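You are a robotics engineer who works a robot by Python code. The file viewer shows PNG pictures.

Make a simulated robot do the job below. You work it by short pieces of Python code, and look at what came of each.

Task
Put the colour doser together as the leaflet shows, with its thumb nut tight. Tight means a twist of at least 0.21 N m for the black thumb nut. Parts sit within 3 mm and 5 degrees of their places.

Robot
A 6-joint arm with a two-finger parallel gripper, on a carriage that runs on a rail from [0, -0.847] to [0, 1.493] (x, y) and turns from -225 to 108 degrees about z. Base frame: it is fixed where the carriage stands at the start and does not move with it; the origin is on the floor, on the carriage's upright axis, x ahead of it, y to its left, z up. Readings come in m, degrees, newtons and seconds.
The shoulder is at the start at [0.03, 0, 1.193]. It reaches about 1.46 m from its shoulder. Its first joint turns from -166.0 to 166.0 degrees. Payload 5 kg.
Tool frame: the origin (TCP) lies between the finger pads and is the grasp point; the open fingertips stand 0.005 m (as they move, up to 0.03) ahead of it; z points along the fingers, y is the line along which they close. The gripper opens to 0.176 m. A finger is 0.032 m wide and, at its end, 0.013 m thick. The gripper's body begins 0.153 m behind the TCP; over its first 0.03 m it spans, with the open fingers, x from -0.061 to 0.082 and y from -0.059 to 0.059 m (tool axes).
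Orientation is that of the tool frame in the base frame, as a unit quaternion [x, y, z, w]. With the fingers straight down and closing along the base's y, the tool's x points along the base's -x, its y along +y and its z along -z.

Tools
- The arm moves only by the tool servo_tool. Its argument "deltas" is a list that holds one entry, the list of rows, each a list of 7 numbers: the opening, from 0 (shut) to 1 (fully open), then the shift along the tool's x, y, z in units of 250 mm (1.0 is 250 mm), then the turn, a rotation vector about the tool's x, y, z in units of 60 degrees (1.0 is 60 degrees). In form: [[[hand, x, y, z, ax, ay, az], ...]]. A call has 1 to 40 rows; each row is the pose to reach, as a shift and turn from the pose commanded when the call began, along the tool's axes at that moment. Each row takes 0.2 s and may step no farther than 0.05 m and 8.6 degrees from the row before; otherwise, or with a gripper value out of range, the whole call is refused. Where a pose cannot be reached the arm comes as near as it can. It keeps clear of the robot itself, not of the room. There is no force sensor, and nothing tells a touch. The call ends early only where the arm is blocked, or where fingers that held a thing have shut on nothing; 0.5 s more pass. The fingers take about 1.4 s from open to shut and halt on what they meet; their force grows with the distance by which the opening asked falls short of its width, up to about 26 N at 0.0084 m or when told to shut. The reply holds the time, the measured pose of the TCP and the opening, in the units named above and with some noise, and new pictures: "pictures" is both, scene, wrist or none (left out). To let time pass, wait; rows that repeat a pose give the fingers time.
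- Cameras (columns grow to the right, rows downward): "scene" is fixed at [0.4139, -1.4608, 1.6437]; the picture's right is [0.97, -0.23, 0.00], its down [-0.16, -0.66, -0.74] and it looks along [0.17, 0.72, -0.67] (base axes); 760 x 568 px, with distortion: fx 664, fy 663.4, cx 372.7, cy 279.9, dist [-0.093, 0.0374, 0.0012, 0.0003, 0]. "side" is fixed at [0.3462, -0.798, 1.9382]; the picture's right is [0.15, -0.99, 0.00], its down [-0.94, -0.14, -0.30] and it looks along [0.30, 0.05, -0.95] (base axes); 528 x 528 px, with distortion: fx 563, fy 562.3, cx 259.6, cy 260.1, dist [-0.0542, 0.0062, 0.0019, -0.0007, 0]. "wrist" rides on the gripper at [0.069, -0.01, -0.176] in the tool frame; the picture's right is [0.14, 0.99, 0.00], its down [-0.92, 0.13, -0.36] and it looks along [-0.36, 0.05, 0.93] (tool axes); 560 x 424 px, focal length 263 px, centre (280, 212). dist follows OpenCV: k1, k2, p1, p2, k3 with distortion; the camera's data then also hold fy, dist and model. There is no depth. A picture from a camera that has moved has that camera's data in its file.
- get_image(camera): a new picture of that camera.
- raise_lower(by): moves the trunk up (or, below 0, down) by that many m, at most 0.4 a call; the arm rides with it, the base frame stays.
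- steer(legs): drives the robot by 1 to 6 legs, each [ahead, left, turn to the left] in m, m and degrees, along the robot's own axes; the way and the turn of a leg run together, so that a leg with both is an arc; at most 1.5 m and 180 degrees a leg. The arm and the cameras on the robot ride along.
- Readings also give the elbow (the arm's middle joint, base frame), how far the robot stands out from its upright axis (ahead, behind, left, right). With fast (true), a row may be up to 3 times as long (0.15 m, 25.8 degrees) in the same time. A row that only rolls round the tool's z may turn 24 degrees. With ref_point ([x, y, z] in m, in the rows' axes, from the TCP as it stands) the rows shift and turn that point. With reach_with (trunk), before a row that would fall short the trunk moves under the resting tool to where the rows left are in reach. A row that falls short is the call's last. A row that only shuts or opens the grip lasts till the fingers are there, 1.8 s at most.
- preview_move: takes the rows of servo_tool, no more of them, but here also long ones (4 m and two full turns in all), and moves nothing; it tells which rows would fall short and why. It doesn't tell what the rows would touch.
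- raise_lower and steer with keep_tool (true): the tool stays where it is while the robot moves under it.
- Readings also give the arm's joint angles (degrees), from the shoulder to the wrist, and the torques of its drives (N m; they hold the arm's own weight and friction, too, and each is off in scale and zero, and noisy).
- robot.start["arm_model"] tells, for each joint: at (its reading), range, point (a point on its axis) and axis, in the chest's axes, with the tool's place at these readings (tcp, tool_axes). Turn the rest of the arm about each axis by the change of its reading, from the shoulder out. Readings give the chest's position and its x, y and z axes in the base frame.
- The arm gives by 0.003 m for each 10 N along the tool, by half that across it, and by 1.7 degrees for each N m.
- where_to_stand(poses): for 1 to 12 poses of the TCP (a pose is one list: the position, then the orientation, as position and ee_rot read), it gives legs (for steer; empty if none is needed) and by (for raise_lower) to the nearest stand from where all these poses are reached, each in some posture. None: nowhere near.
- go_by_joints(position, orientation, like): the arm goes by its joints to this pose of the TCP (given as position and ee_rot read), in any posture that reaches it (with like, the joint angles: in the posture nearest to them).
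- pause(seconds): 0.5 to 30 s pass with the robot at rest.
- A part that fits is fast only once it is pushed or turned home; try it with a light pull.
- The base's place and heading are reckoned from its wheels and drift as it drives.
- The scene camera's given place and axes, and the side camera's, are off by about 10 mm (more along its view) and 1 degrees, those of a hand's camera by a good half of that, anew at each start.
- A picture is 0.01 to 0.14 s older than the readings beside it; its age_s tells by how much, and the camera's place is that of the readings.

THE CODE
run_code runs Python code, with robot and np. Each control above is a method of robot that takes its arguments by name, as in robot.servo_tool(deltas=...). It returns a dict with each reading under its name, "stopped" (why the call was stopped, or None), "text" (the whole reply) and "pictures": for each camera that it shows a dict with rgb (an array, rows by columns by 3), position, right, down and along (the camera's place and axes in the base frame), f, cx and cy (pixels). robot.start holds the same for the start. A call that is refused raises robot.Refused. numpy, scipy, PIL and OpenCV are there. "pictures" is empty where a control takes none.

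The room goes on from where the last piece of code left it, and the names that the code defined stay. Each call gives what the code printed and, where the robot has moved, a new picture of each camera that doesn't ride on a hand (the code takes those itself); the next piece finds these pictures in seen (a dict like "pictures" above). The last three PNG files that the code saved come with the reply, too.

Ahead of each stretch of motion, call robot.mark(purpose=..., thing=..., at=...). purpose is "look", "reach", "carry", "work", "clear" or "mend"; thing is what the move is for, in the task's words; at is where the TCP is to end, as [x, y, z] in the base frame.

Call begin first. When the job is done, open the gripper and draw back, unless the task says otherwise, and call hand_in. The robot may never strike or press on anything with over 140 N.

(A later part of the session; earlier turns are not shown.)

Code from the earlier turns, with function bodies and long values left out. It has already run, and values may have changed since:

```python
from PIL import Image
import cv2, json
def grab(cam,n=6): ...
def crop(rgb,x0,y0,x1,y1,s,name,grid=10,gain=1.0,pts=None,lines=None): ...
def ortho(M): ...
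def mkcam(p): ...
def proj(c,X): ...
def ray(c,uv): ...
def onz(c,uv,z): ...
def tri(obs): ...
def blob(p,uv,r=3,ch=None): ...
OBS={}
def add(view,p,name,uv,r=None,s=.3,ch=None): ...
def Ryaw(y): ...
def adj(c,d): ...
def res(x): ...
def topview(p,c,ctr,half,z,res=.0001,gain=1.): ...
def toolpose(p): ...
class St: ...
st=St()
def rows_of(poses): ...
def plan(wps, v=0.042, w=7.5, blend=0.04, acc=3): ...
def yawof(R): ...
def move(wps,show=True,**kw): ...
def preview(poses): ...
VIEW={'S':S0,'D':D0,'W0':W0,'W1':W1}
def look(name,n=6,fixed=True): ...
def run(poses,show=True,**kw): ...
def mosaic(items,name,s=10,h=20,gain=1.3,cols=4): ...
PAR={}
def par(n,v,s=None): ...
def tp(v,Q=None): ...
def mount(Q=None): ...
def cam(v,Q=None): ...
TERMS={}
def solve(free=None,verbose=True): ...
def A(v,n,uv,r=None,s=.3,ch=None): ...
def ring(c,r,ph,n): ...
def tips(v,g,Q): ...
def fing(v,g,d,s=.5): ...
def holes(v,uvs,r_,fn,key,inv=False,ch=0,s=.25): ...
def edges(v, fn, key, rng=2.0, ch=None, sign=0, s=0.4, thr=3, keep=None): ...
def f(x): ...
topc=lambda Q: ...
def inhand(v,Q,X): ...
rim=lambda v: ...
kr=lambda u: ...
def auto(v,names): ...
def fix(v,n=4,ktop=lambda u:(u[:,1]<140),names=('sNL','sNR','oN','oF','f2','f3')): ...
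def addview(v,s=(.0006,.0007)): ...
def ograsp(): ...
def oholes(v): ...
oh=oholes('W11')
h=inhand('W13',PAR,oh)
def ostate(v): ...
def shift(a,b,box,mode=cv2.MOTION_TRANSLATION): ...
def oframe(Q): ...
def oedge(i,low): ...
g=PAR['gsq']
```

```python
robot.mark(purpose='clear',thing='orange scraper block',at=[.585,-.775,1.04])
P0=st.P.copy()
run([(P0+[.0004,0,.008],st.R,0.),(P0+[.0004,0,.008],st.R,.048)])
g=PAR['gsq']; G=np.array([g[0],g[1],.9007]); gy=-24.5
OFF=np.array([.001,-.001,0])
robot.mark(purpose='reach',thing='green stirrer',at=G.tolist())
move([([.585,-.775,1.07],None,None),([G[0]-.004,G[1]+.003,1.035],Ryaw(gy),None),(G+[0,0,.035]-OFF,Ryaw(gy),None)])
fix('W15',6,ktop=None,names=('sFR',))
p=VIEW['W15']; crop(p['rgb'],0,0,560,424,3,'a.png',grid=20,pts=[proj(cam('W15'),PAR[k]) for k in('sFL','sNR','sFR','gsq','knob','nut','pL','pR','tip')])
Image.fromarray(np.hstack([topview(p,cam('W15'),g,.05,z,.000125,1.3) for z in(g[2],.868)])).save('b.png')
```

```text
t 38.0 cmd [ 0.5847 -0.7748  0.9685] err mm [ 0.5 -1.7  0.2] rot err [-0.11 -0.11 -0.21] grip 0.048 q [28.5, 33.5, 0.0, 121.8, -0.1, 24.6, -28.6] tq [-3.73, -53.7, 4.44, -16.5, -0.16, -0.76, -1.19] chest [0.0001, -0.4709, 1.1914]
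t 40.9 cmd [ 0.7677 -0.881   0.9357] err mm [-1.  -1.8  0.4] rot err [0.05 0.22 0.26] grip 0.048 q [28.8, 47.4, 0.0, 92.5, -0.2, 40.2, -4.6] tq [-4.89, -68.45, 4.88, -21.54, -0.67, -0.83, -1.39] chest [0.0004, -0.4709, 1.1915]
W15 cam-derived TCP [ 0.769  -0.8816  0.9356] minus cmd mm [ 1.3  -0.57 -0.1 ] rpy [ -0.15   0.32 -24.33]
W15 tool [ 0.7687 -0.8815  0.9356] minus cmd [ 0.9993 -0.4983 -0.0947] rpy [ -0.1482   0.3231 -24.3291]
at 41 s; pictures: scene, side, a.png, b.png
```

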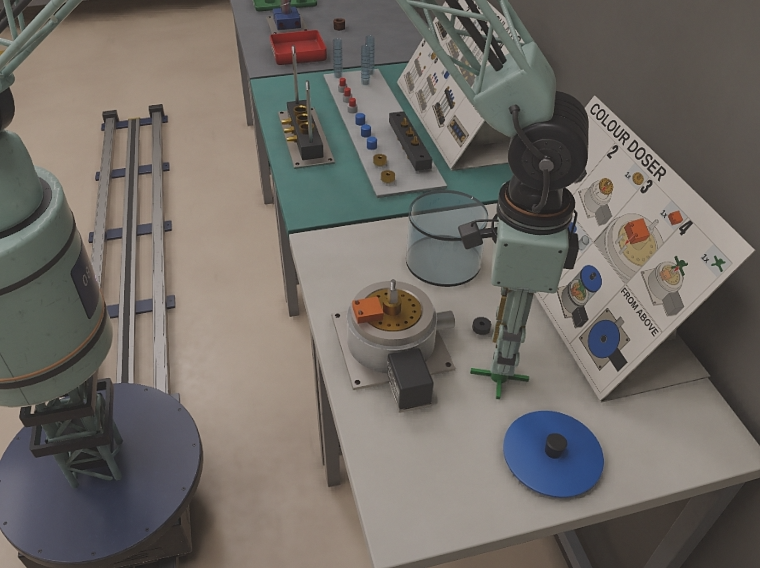

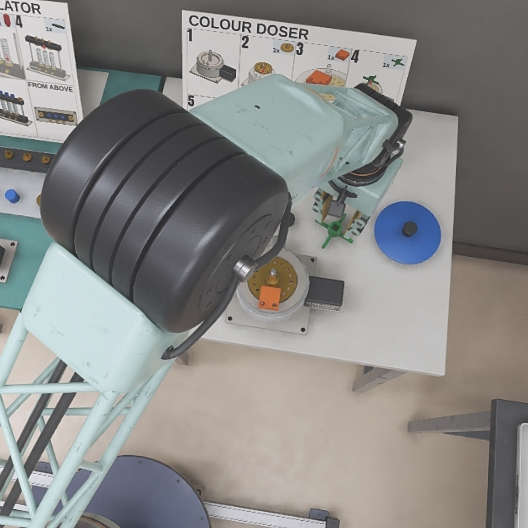

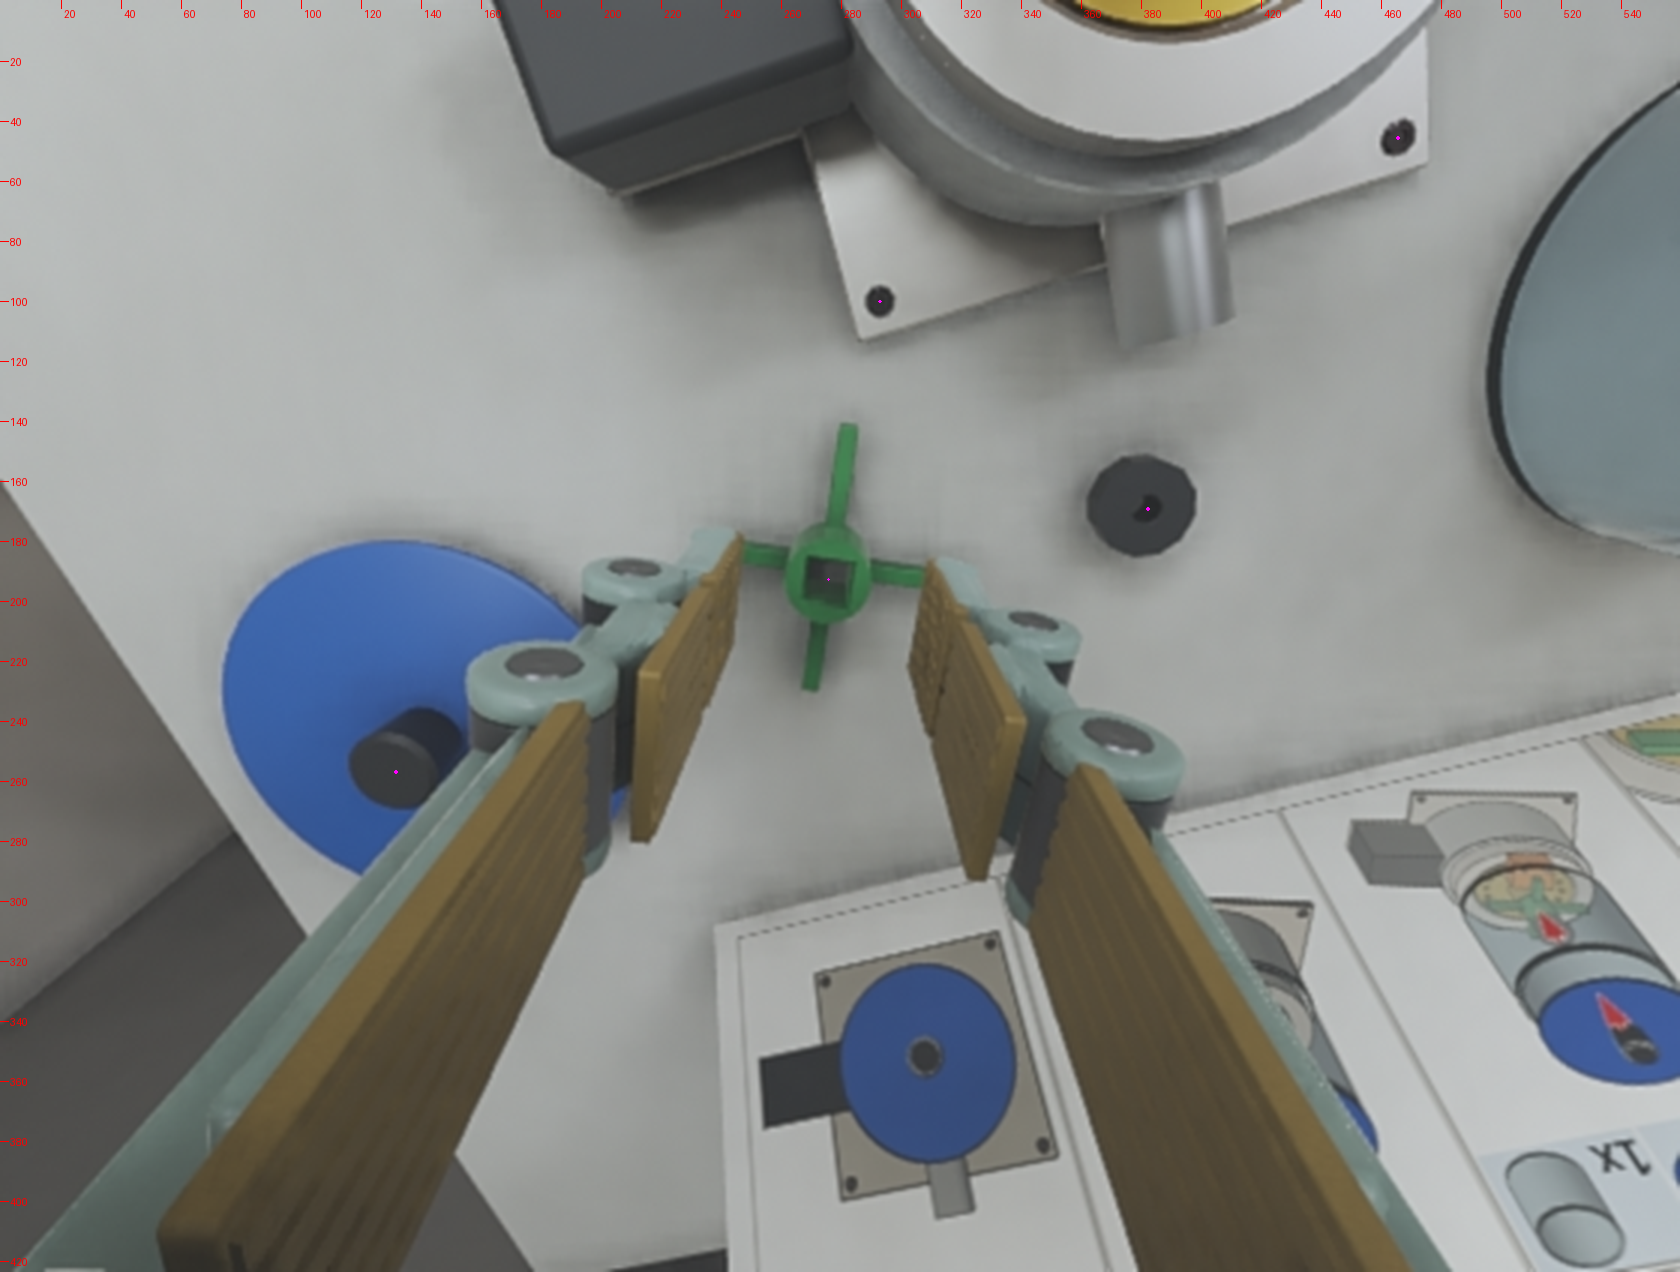

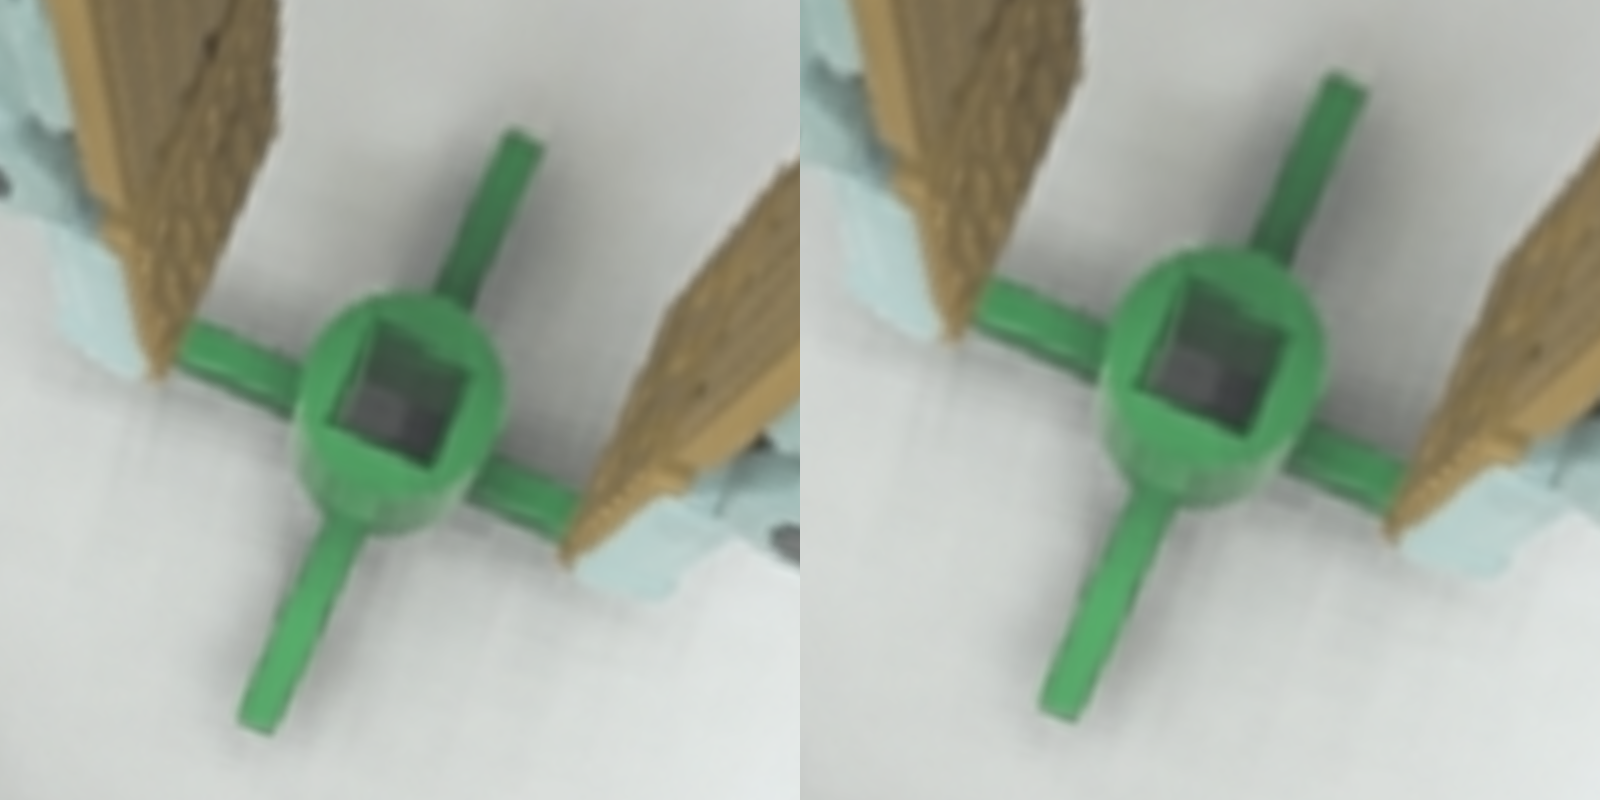

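```python
A('W15','sFL',(465.6,45.2),s=.4);A('W15','gsq',(275.8,193.1));A('W15','nut',(381.9,168.9),s=.4);A('W15','knob',(131.2,256.3),s=.6)
solve(verbose=False); g=PAR['gsq']; G=np.array([g[0],g[1],.9003]); P,R=tp('W15'); print(g,P)
move([(st.P+(G-P),Ryaw(-24.7),.042)],v=.018)
run([(st.P,st.R,0.)])
fix('W16',6,ktop=None,names=('sFR',))
crop(VIEW['W16']['rgb'],200,120,360,280,6,'a.png',gain=1.2)
assert .022<st.last['grip_width']<.028
zg=tp('W16')[0][2]-.8605   # stirrer's underside below the TCP
ax=PAR['ax']; T=np.array([ax[0],ax[1],PAR['tip'][2]+zg+.003]); print(zg,T)
robot.mark(purpose='carry',thing='green stirrer',at=[ax[0],ax[1],.953+zg])
OFF=np.array([.0008,-.0008,0])
move([(st.P+[-.003,.002,.13],None,None),(T-OFF+[.012,-.009,.036],Ryaw(-1),None),(T-OFF+[0,0,.016],Ryaw(.15),None),(T-OFF,None,None)])
fix('W17',8)
crop(VIEW['W17']['rgb'],190,90,370,270,7,'b.png',gain=1.2,pts=[proj(cam('W17'),PAR[k]) for k in('pL','pR','tip','sNL','sNR')]); crop(VIEW['S17']['rgb'],335,230,455,350,8,'c.png',gain=1.4)
```

```text
code12:44: RuntimeWarning: invalid value encountered in sqrt
  cov=np.linalg.pinv(s.jac.T@s.jac); sd=np.sqrt(np.diag(cov))
[ 0.7692 -0.882   0.884 ] [ 0.769  -0.8815  0.9357]
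t 42.2 cmd [ 0.768  -0.8815  0.9003] err mm [-1.5 -1.9 -0.4] rot err [-0.06  0.25  0.1 ] grip 0.0429 q [28.9, 49.7, 0.0, 92.8, -0.2, 37.6, -4.3] tq [-4.4, -70.65, 5.78, -20.61, -0.43, -0.9, -1.23] chest [0.0001, -0.4708, 1.1915]
t 43.1 cmd [ 0.768  -0.8815  0.9003] err mm [-1.5 -2.  -0.5] rot err [-0.17  0.27  0.1 ] grip 0.0258 q [28.9, 49.7, 0.0, 92.9, -0.3, 37.6, -4.3] tq [-5.79, -72.36, 5.38, -21.35, -0.25, -0.71, -1.2] chest [0.0002, -0.4709, 1.1914]
W16 cam-derived TCP [ 0.7684 -0.881   0.9011] minus cmd mm [0.41 0.55 0.8 ] rpy [ -0.15   0.22 -24.45]
W16 tool [ 0.7686 -0.8824  0.9011] minus cmd [ 0.6745 -0.83    0.7399] rpy [ -0.1472   0.2143 -24.4467]
0.04055629392431914 [ 0.6288 -0.7757  1.0352]
t 45.6 cmd [ 0.628  -0.7749  1.0352] err mm [ 0.7 -3.4  0.2] rot err [-0.    0.11 -0.15] grip 0.0258 q [26.8, 30.5, 0.0, 114.8, -0.4, 34.8, -26.7] tq [-5.0, -54.6, 6.05, -18.97, 0.07, -0.75, -1.26] chest [-0.0002, -0.4709, 1.1914]
W17 cam-derived TCP [ 0.6275 -0.7758  1.0368] minus cmd mm [-0.58 -0.92  1.53] rpy [-0.07  0.19 -0.02]
skip W17 oF [-0.3292 12.2613]
W17 tool [ 0.6283 -0.7771  1.0369] minus cmd [ 0.2689 -2.1641  1.6829] rpy [-0.0959  0.1685 -0.0427]
at 46 s; pictures: scene, side, a.png, b.png, c.png
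```

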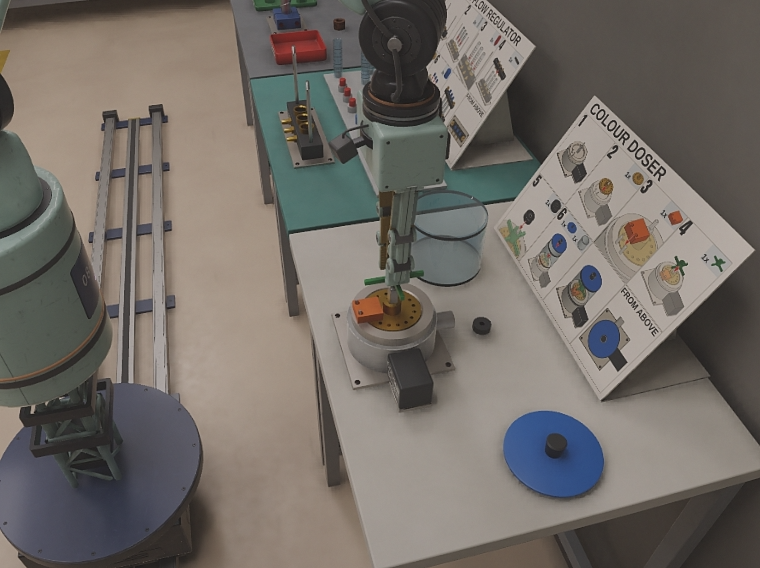

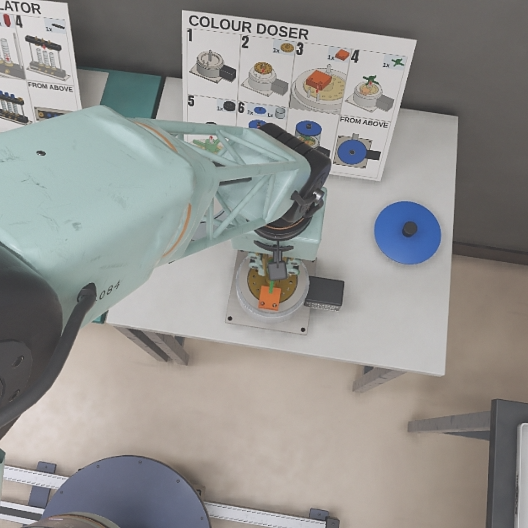

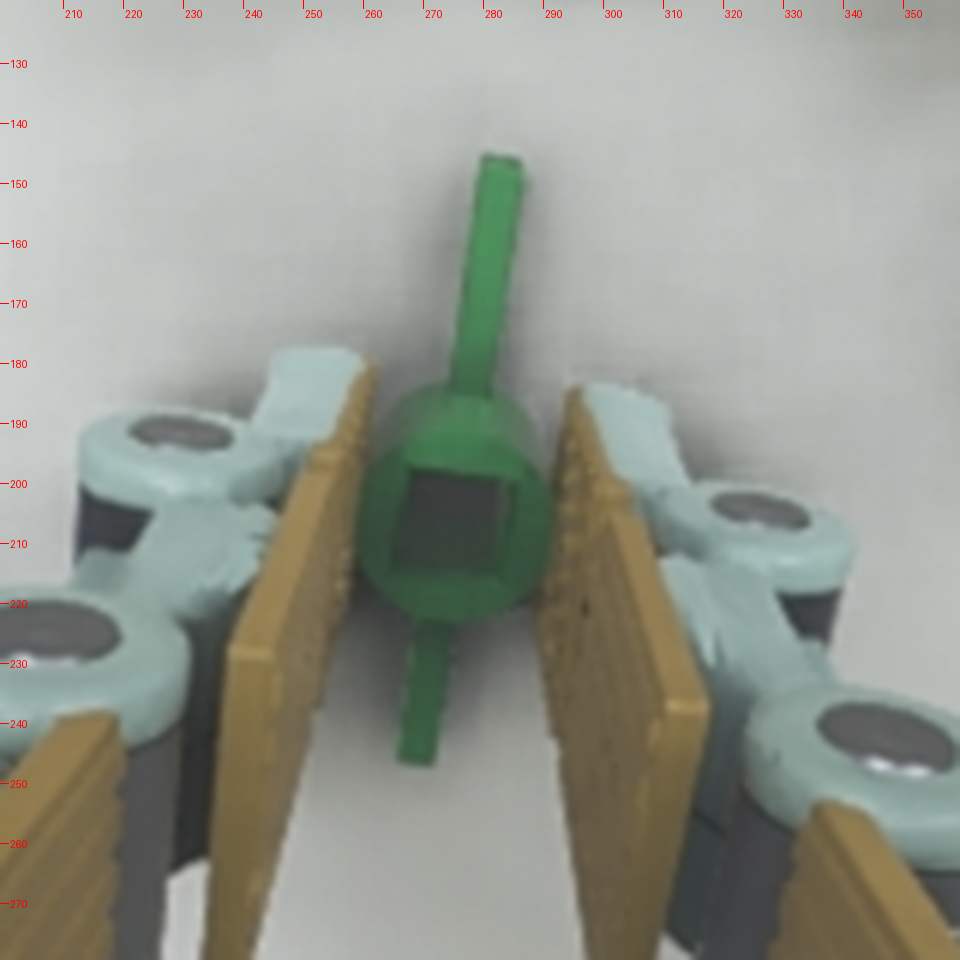

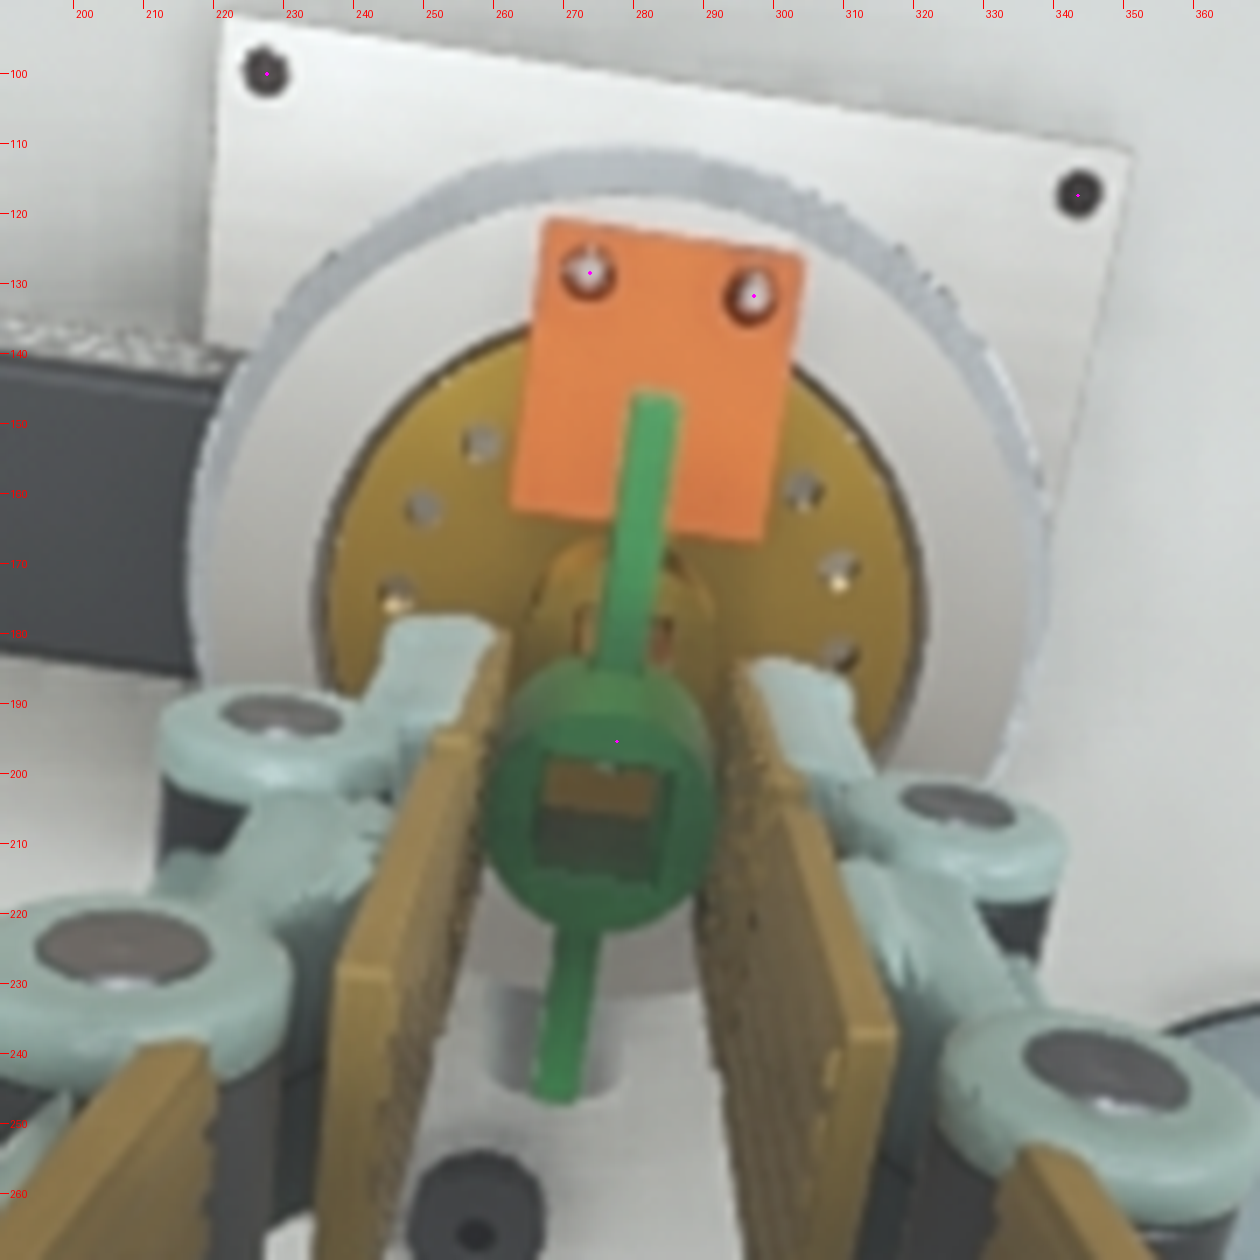

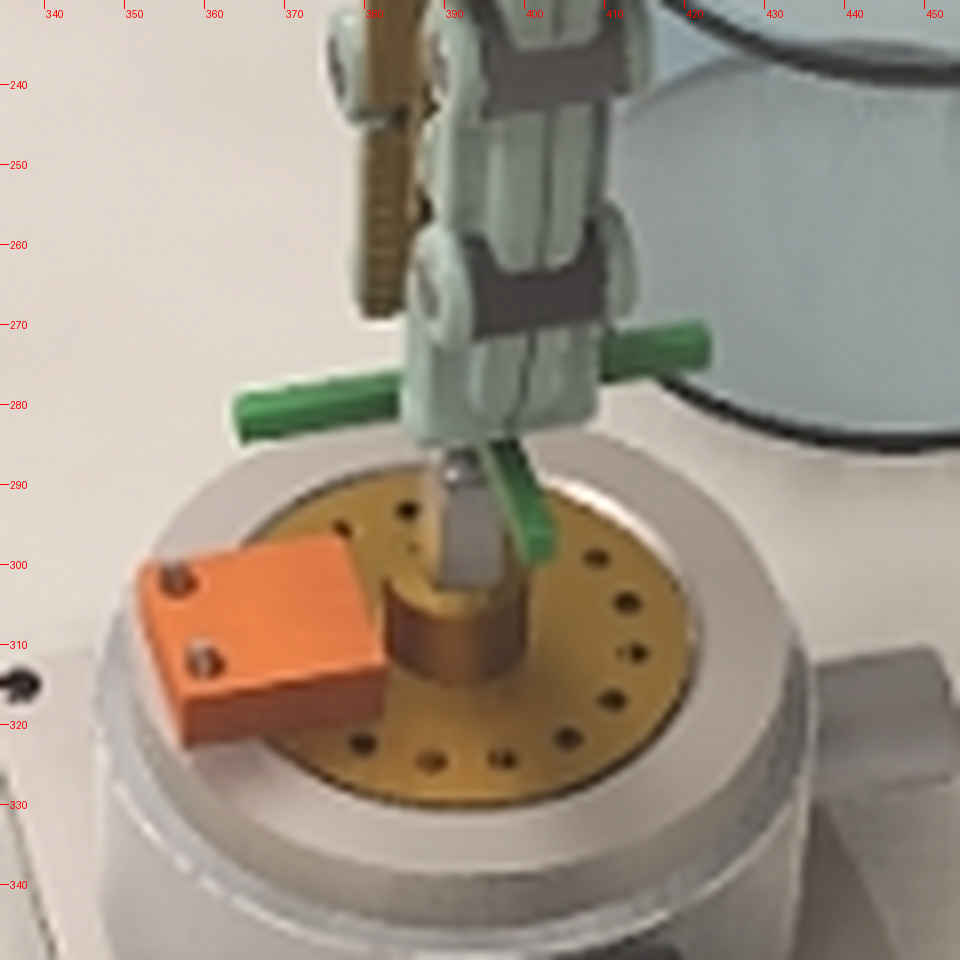

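```python
OBS.pop(('W17','oN'),None)
fix.__defaults__=(4,lambda u:(u[:,1]<140)&((u[:,0]<258)|(u[:,0]>312)),('sNL','sNR','f2','f3'))
solve(['eW17'],False)
gh=onz(mount(),np.array([275.3,206.4]),zg-.0236); ga=onz(mount(),np.array([[283.3,146],[268.8,247.1]]),zg-.008); print(gh,ga,ga.mean(0),np.degrees(np.arctan2(ga[0,1]-ga[1,1],ga[0,0]-ga[1,0])))
gb=np.r_[(gh[:2]+ga.mean(0)[:2])/2,zg]
c=inhand('W17',PAR,gb); e=c[:2]-PAR['ax']; print(c,e*1e3)
move([(st.P-[e[0],e[1],.004],Ryaw(0.1),None),(st.P-[e[0],e[1],c[2]-.977],None,None)],v=.007,blend=.002)
fix('W18'); c=inhand('W18',PAR,gb); e=c[:2]-PAR['ax']; print(c,e*1e3)
crop(VIEW['W18']['rgb'],230,140,330,250,10,'a.png',gain=1.4,pts=[proj(cam('W18'),PAR['tip'])])
```

```text
[-0.0006 -0.0002  0.017 ] [[ 0.043  -0.0001  0.0326]
 [-0.045  -0.0002  0.0326]] [-0.001  -0.0001  0.0326] 0.02277182864519144
[ 0.629  -0.7773  0.9959] [ 0.1735 -1.5424]
t 46.9 cmd [ 0.6279 -0.7734  1.0163] err mm [-0.3 -3.  -0.5] rot err [-0.11 -0.   -0.1 ] grip 0.0258 q [26.6, 31.8, 0.0, 115.7, -0.4, 32.5, -26.5] tq [-4.36, -54.19, 4.69, -19.02, -0.2, -0.8, -1.5] chest [0.0004, -0.471, 1.1914]
W18 cam-derived TCP [ 0.6286 -0.7744  1.0165] minus cmd mm [ 0.74 -1.06  0.19] rpy [-0.13  0.14 -0.04]
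W18 tool [ 0.6287 -0.7749  1.0163] minus cmd [ 0.7947 -1.5423 -0.0576] rpy [-0.1643  0.1046 -0.0399]
[ 0.6294 -0.7752  0.9757] [0.5629 0.5362]
at 47 s; pictures: scene, side, a.png
```

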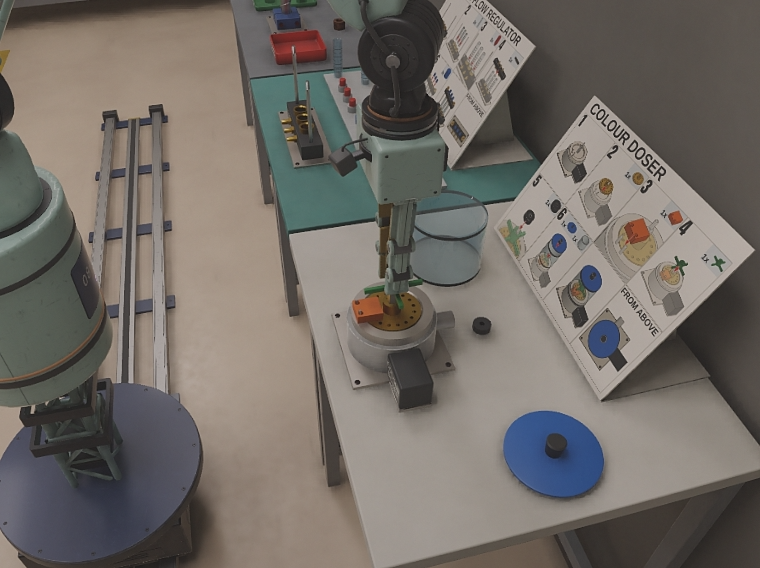

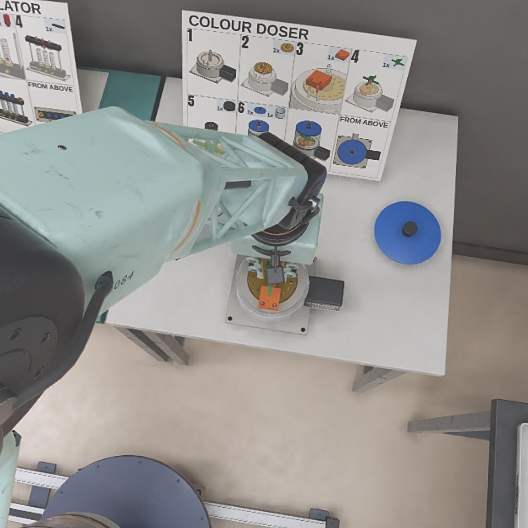

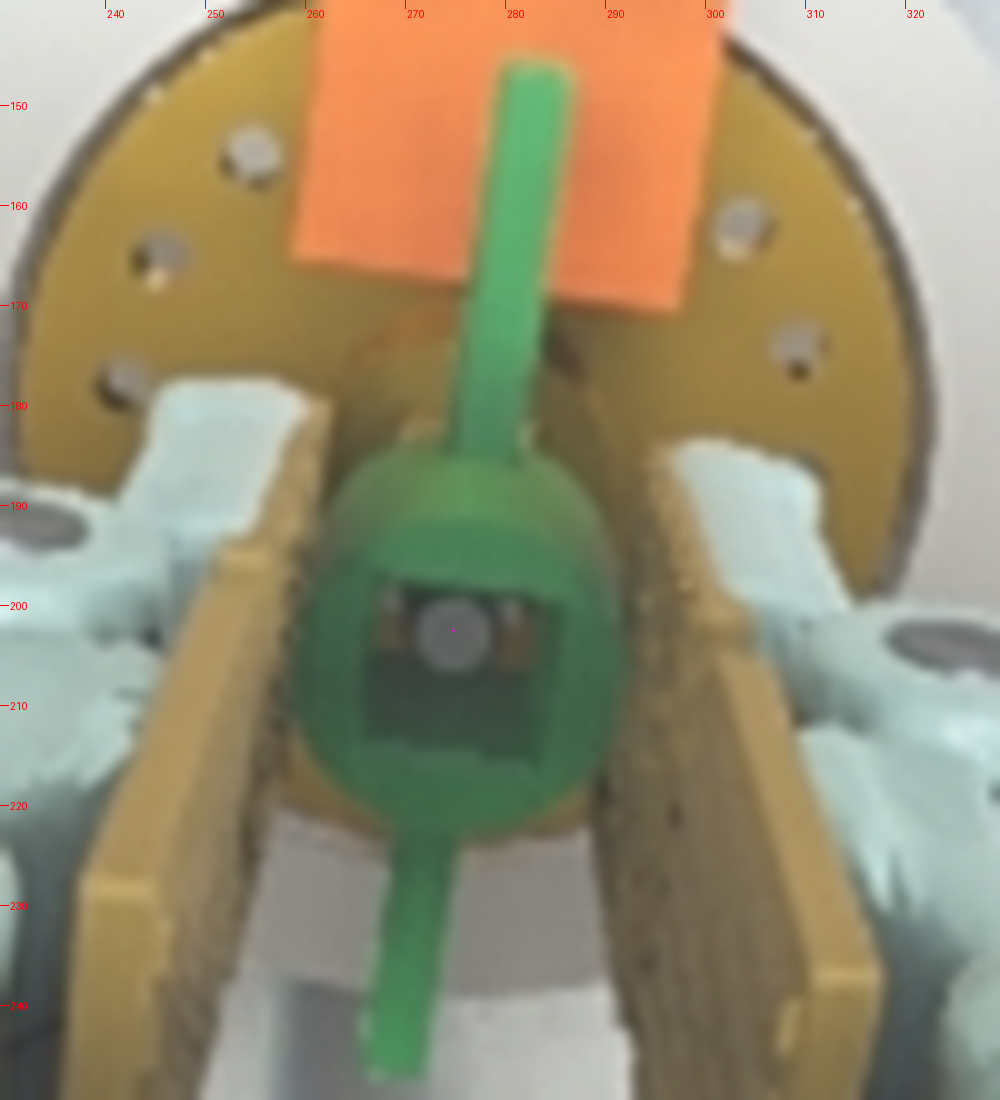

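```python
move([(st.P-[.0006,.0005,.002],None,None),(st.P-[.0008,.0005,.025],None,None)],v=.005,blend=.001)
fix('W19'); c=inhand('W19',PAR,gb); e=c[:2]-PAR['ax']; print(c,e*1e3)
crop(VIEW['W19']['rgb'],230,140,330,250,8,'a.png',gain=1.4,pts=[proj(cam('W19'),PAR['tip'])]); crop(VIEW['S19']['rgb'],335,230,455,350,8,'b.png',gain=1.4)
n=PAR['nut']; print(n)
Image.fromarray(np.vstack([np.hstack([topview(VIEW[v],cam(v),n,.025,z,.000125,1.8) for v in('W15','W3','S','D')]) for z in(n[2],.8605)])).save('c.png')
```

```text
t 48.6 cmd [ 0.6271 -0.7739  0.9913] err mm [ 1.4 -0.9  1.3] rot err [-0.11 -0.   -0.1 ] grip 0.0258 q [26.6, 33.5, 0.0, 116.4, -0.5, 30.1, -26.4] tq [-5.25, -51.59, 4.8, -17.79, -0.03, -0.8, -1.19] chest [0.0, -0.4708, 1.1915]
W19 cam-derived TCP [ 0.6284 -0.7751  0.9934] minus cmd mm [ 1.31 -1.26  2.1 ] rpy [-0.2   0.11 -0.02]
W19 tool [ 0.628  -0.7751  0.9932] minus cmd [ 0.9533 -1.2597  1.8672] rpy [-0.2091  0.1019 -0.0214]
[ 0.6288 -0.7754  0.9526] [-0.0764  0.2873]
[ 0.7766 -0.7858  0.8762]
at 49 s; pictures: scene, side, a.png, b.png, c.png
```

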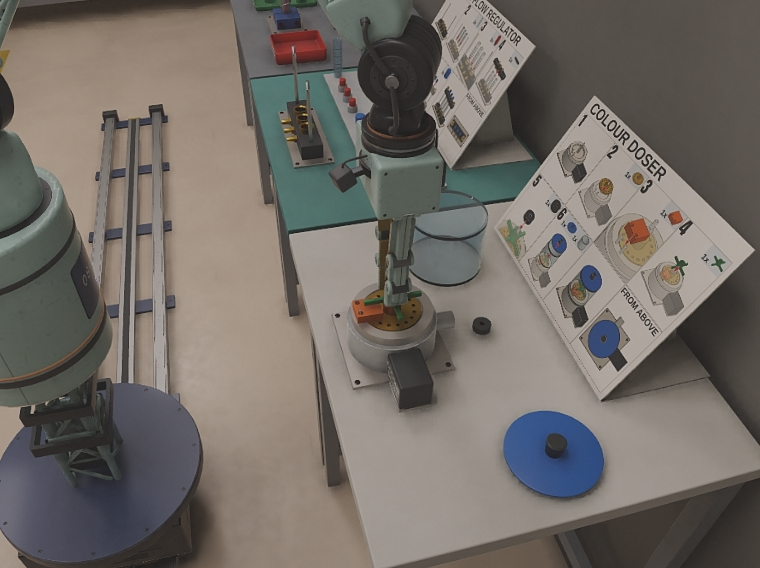

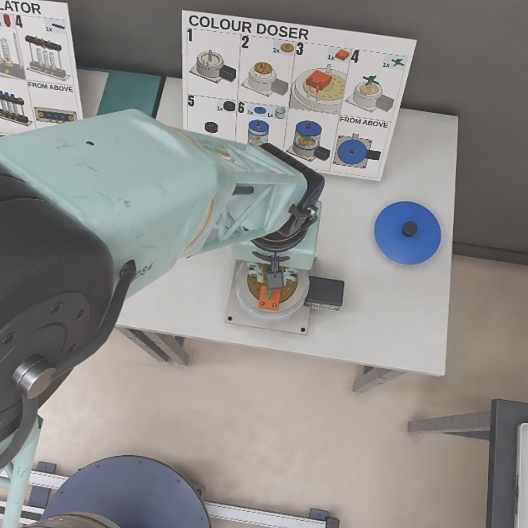

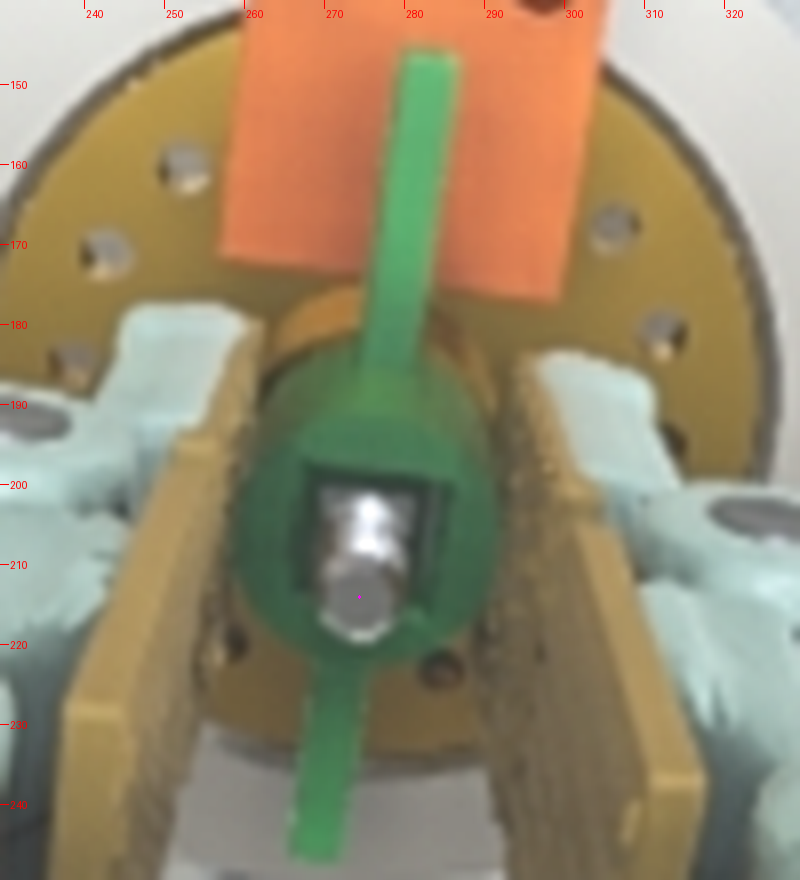

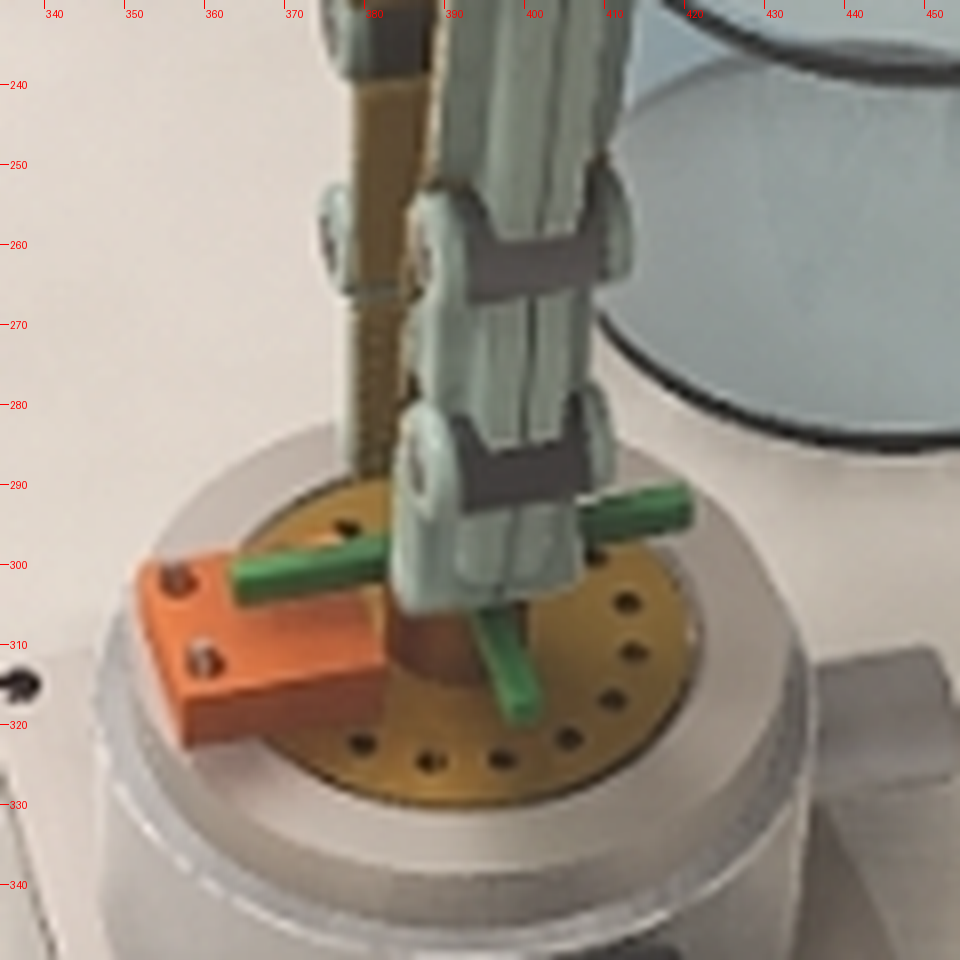

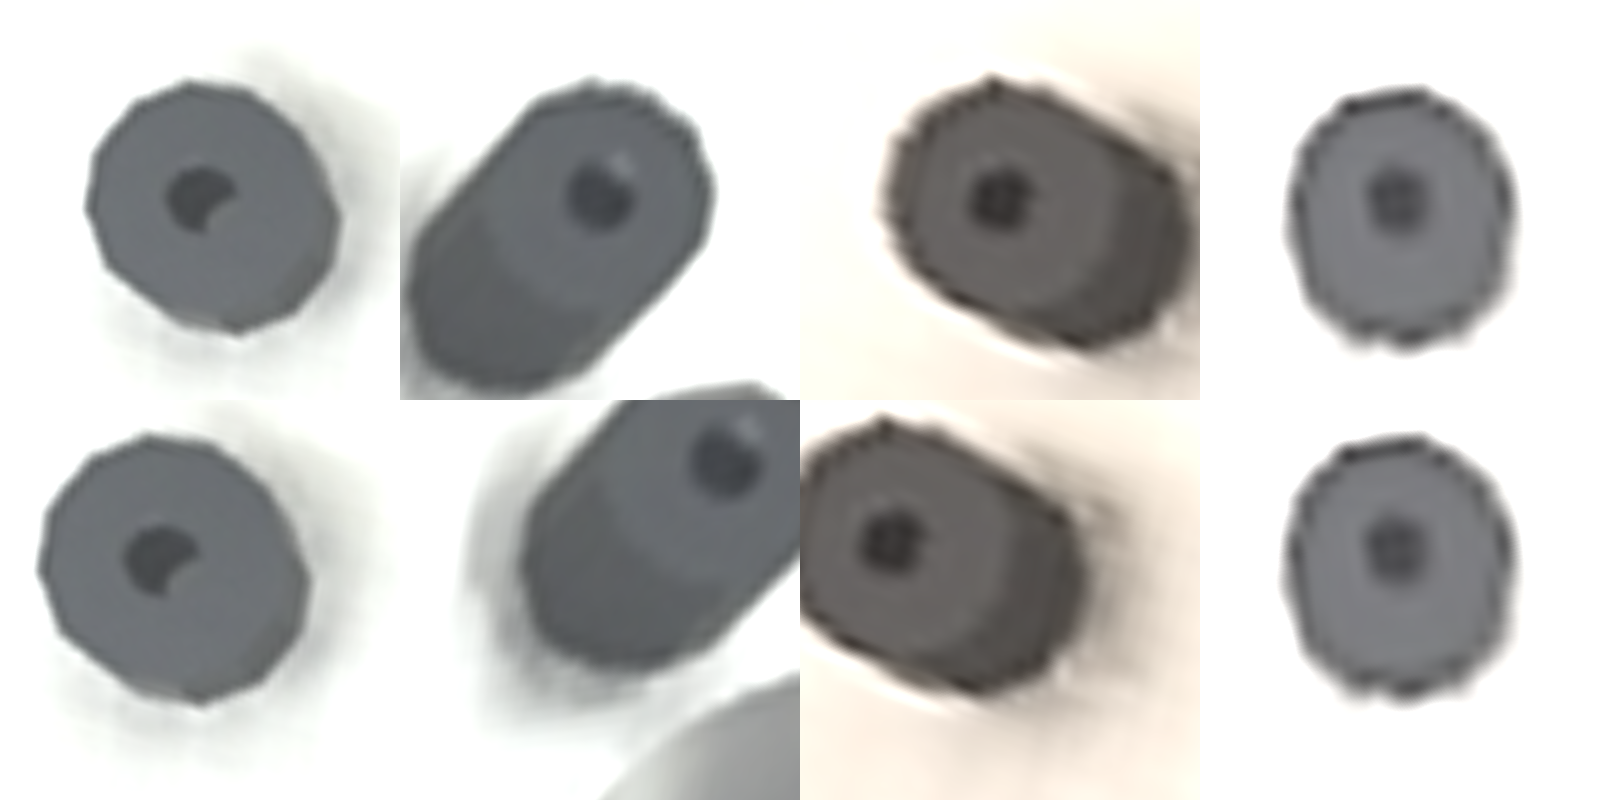

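```python
n=PAR['nut']; G=np.array([n[0],n[1],.8927]); gy=139.7
robot.mark(purpose='clear',thing='green stirrer',at=[.628,-.775,1.05])
run([(st.P+[0,0,.0015],st.R,.044)])
OFF=np.array([.0008,-.001,0.0003])
pl=plan([([.629,-.774,1.075],Ryaw(14),None),([G[0]-.002,G[1],1.04],Ryaw(105),None),(G+[0,0,.06]-OFF,Ryaw(gy),None),(G+[0,0,.03]-OFF,Ryaw(gy),None)],w=8.3)
print(len(pl)); t=robot.preview_move(deltas=[rows_of(pl)])['text']; print(t); assert t.startswith('every')
robot.mark(purpose='reach',thing='black thumb nut',at=G.tolist())
run(pl)
fix('W20',6,ktop=None,names=())
p=VIEW['W20']; crop(p['rgb'],0,0,560,424,3,'a.png',grid=20,pts=[proj(cam('W20'),PAR[k]) for k in('sFL','sNR','sFR','knob','nut','pL','pR','tip')])
Image.fromarray(np.hstack([topview(p,cam('W20'),n,.025,z,.00008,1.8) for z in(n[2],.8605)])).save('b.png')
```

```text
t 49.4 cmd [ 0.6271 -0.7739  0.9928] err mm [ 1.4 -0.9 -0.3] rot err [ 0.23  0.   -0.1 ] grip 0.0433 q [26.8, 33.5, 0.0, 116.3, 0.3, 30.3, -27.4] tq [-5.07, -58.84, 5.25, -17.49, -0.3, -0.51, -1.18] chest [0.0002, -0.4709, 1.1914]
20
every row is in reach
t 53.9 cmd [ 0.7758 -0.7848  0.9224] err mm [-0.4 -2.3 -1.4] rot err [ 0.04  0.11 -0.05] grip 0.0433 q [22.7, 46.2, 0.0, 98.1, 0.0, 35.8, -162.6] tq [-5.69, -69.09, 2.77, -19.8, -0.33, -0.58, -1.1] chest [0.0001, -0.4709, 1.1914]
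W20 cam-derived TCP [ 0.7758 -0.7886  0.9226] minus cmd mm [ 0.02 -3.79  0.21] rpy [  0.12  -0.15 139.64]
W20 tool [ 0.7758 -0.7886  0.9226] minus cmd [ 0.0219 -3.7912  0.2115] rpy [  0.1174  -0.151  139.6449]
at 54 s; pictures: scene, side, a.png, b.png
```

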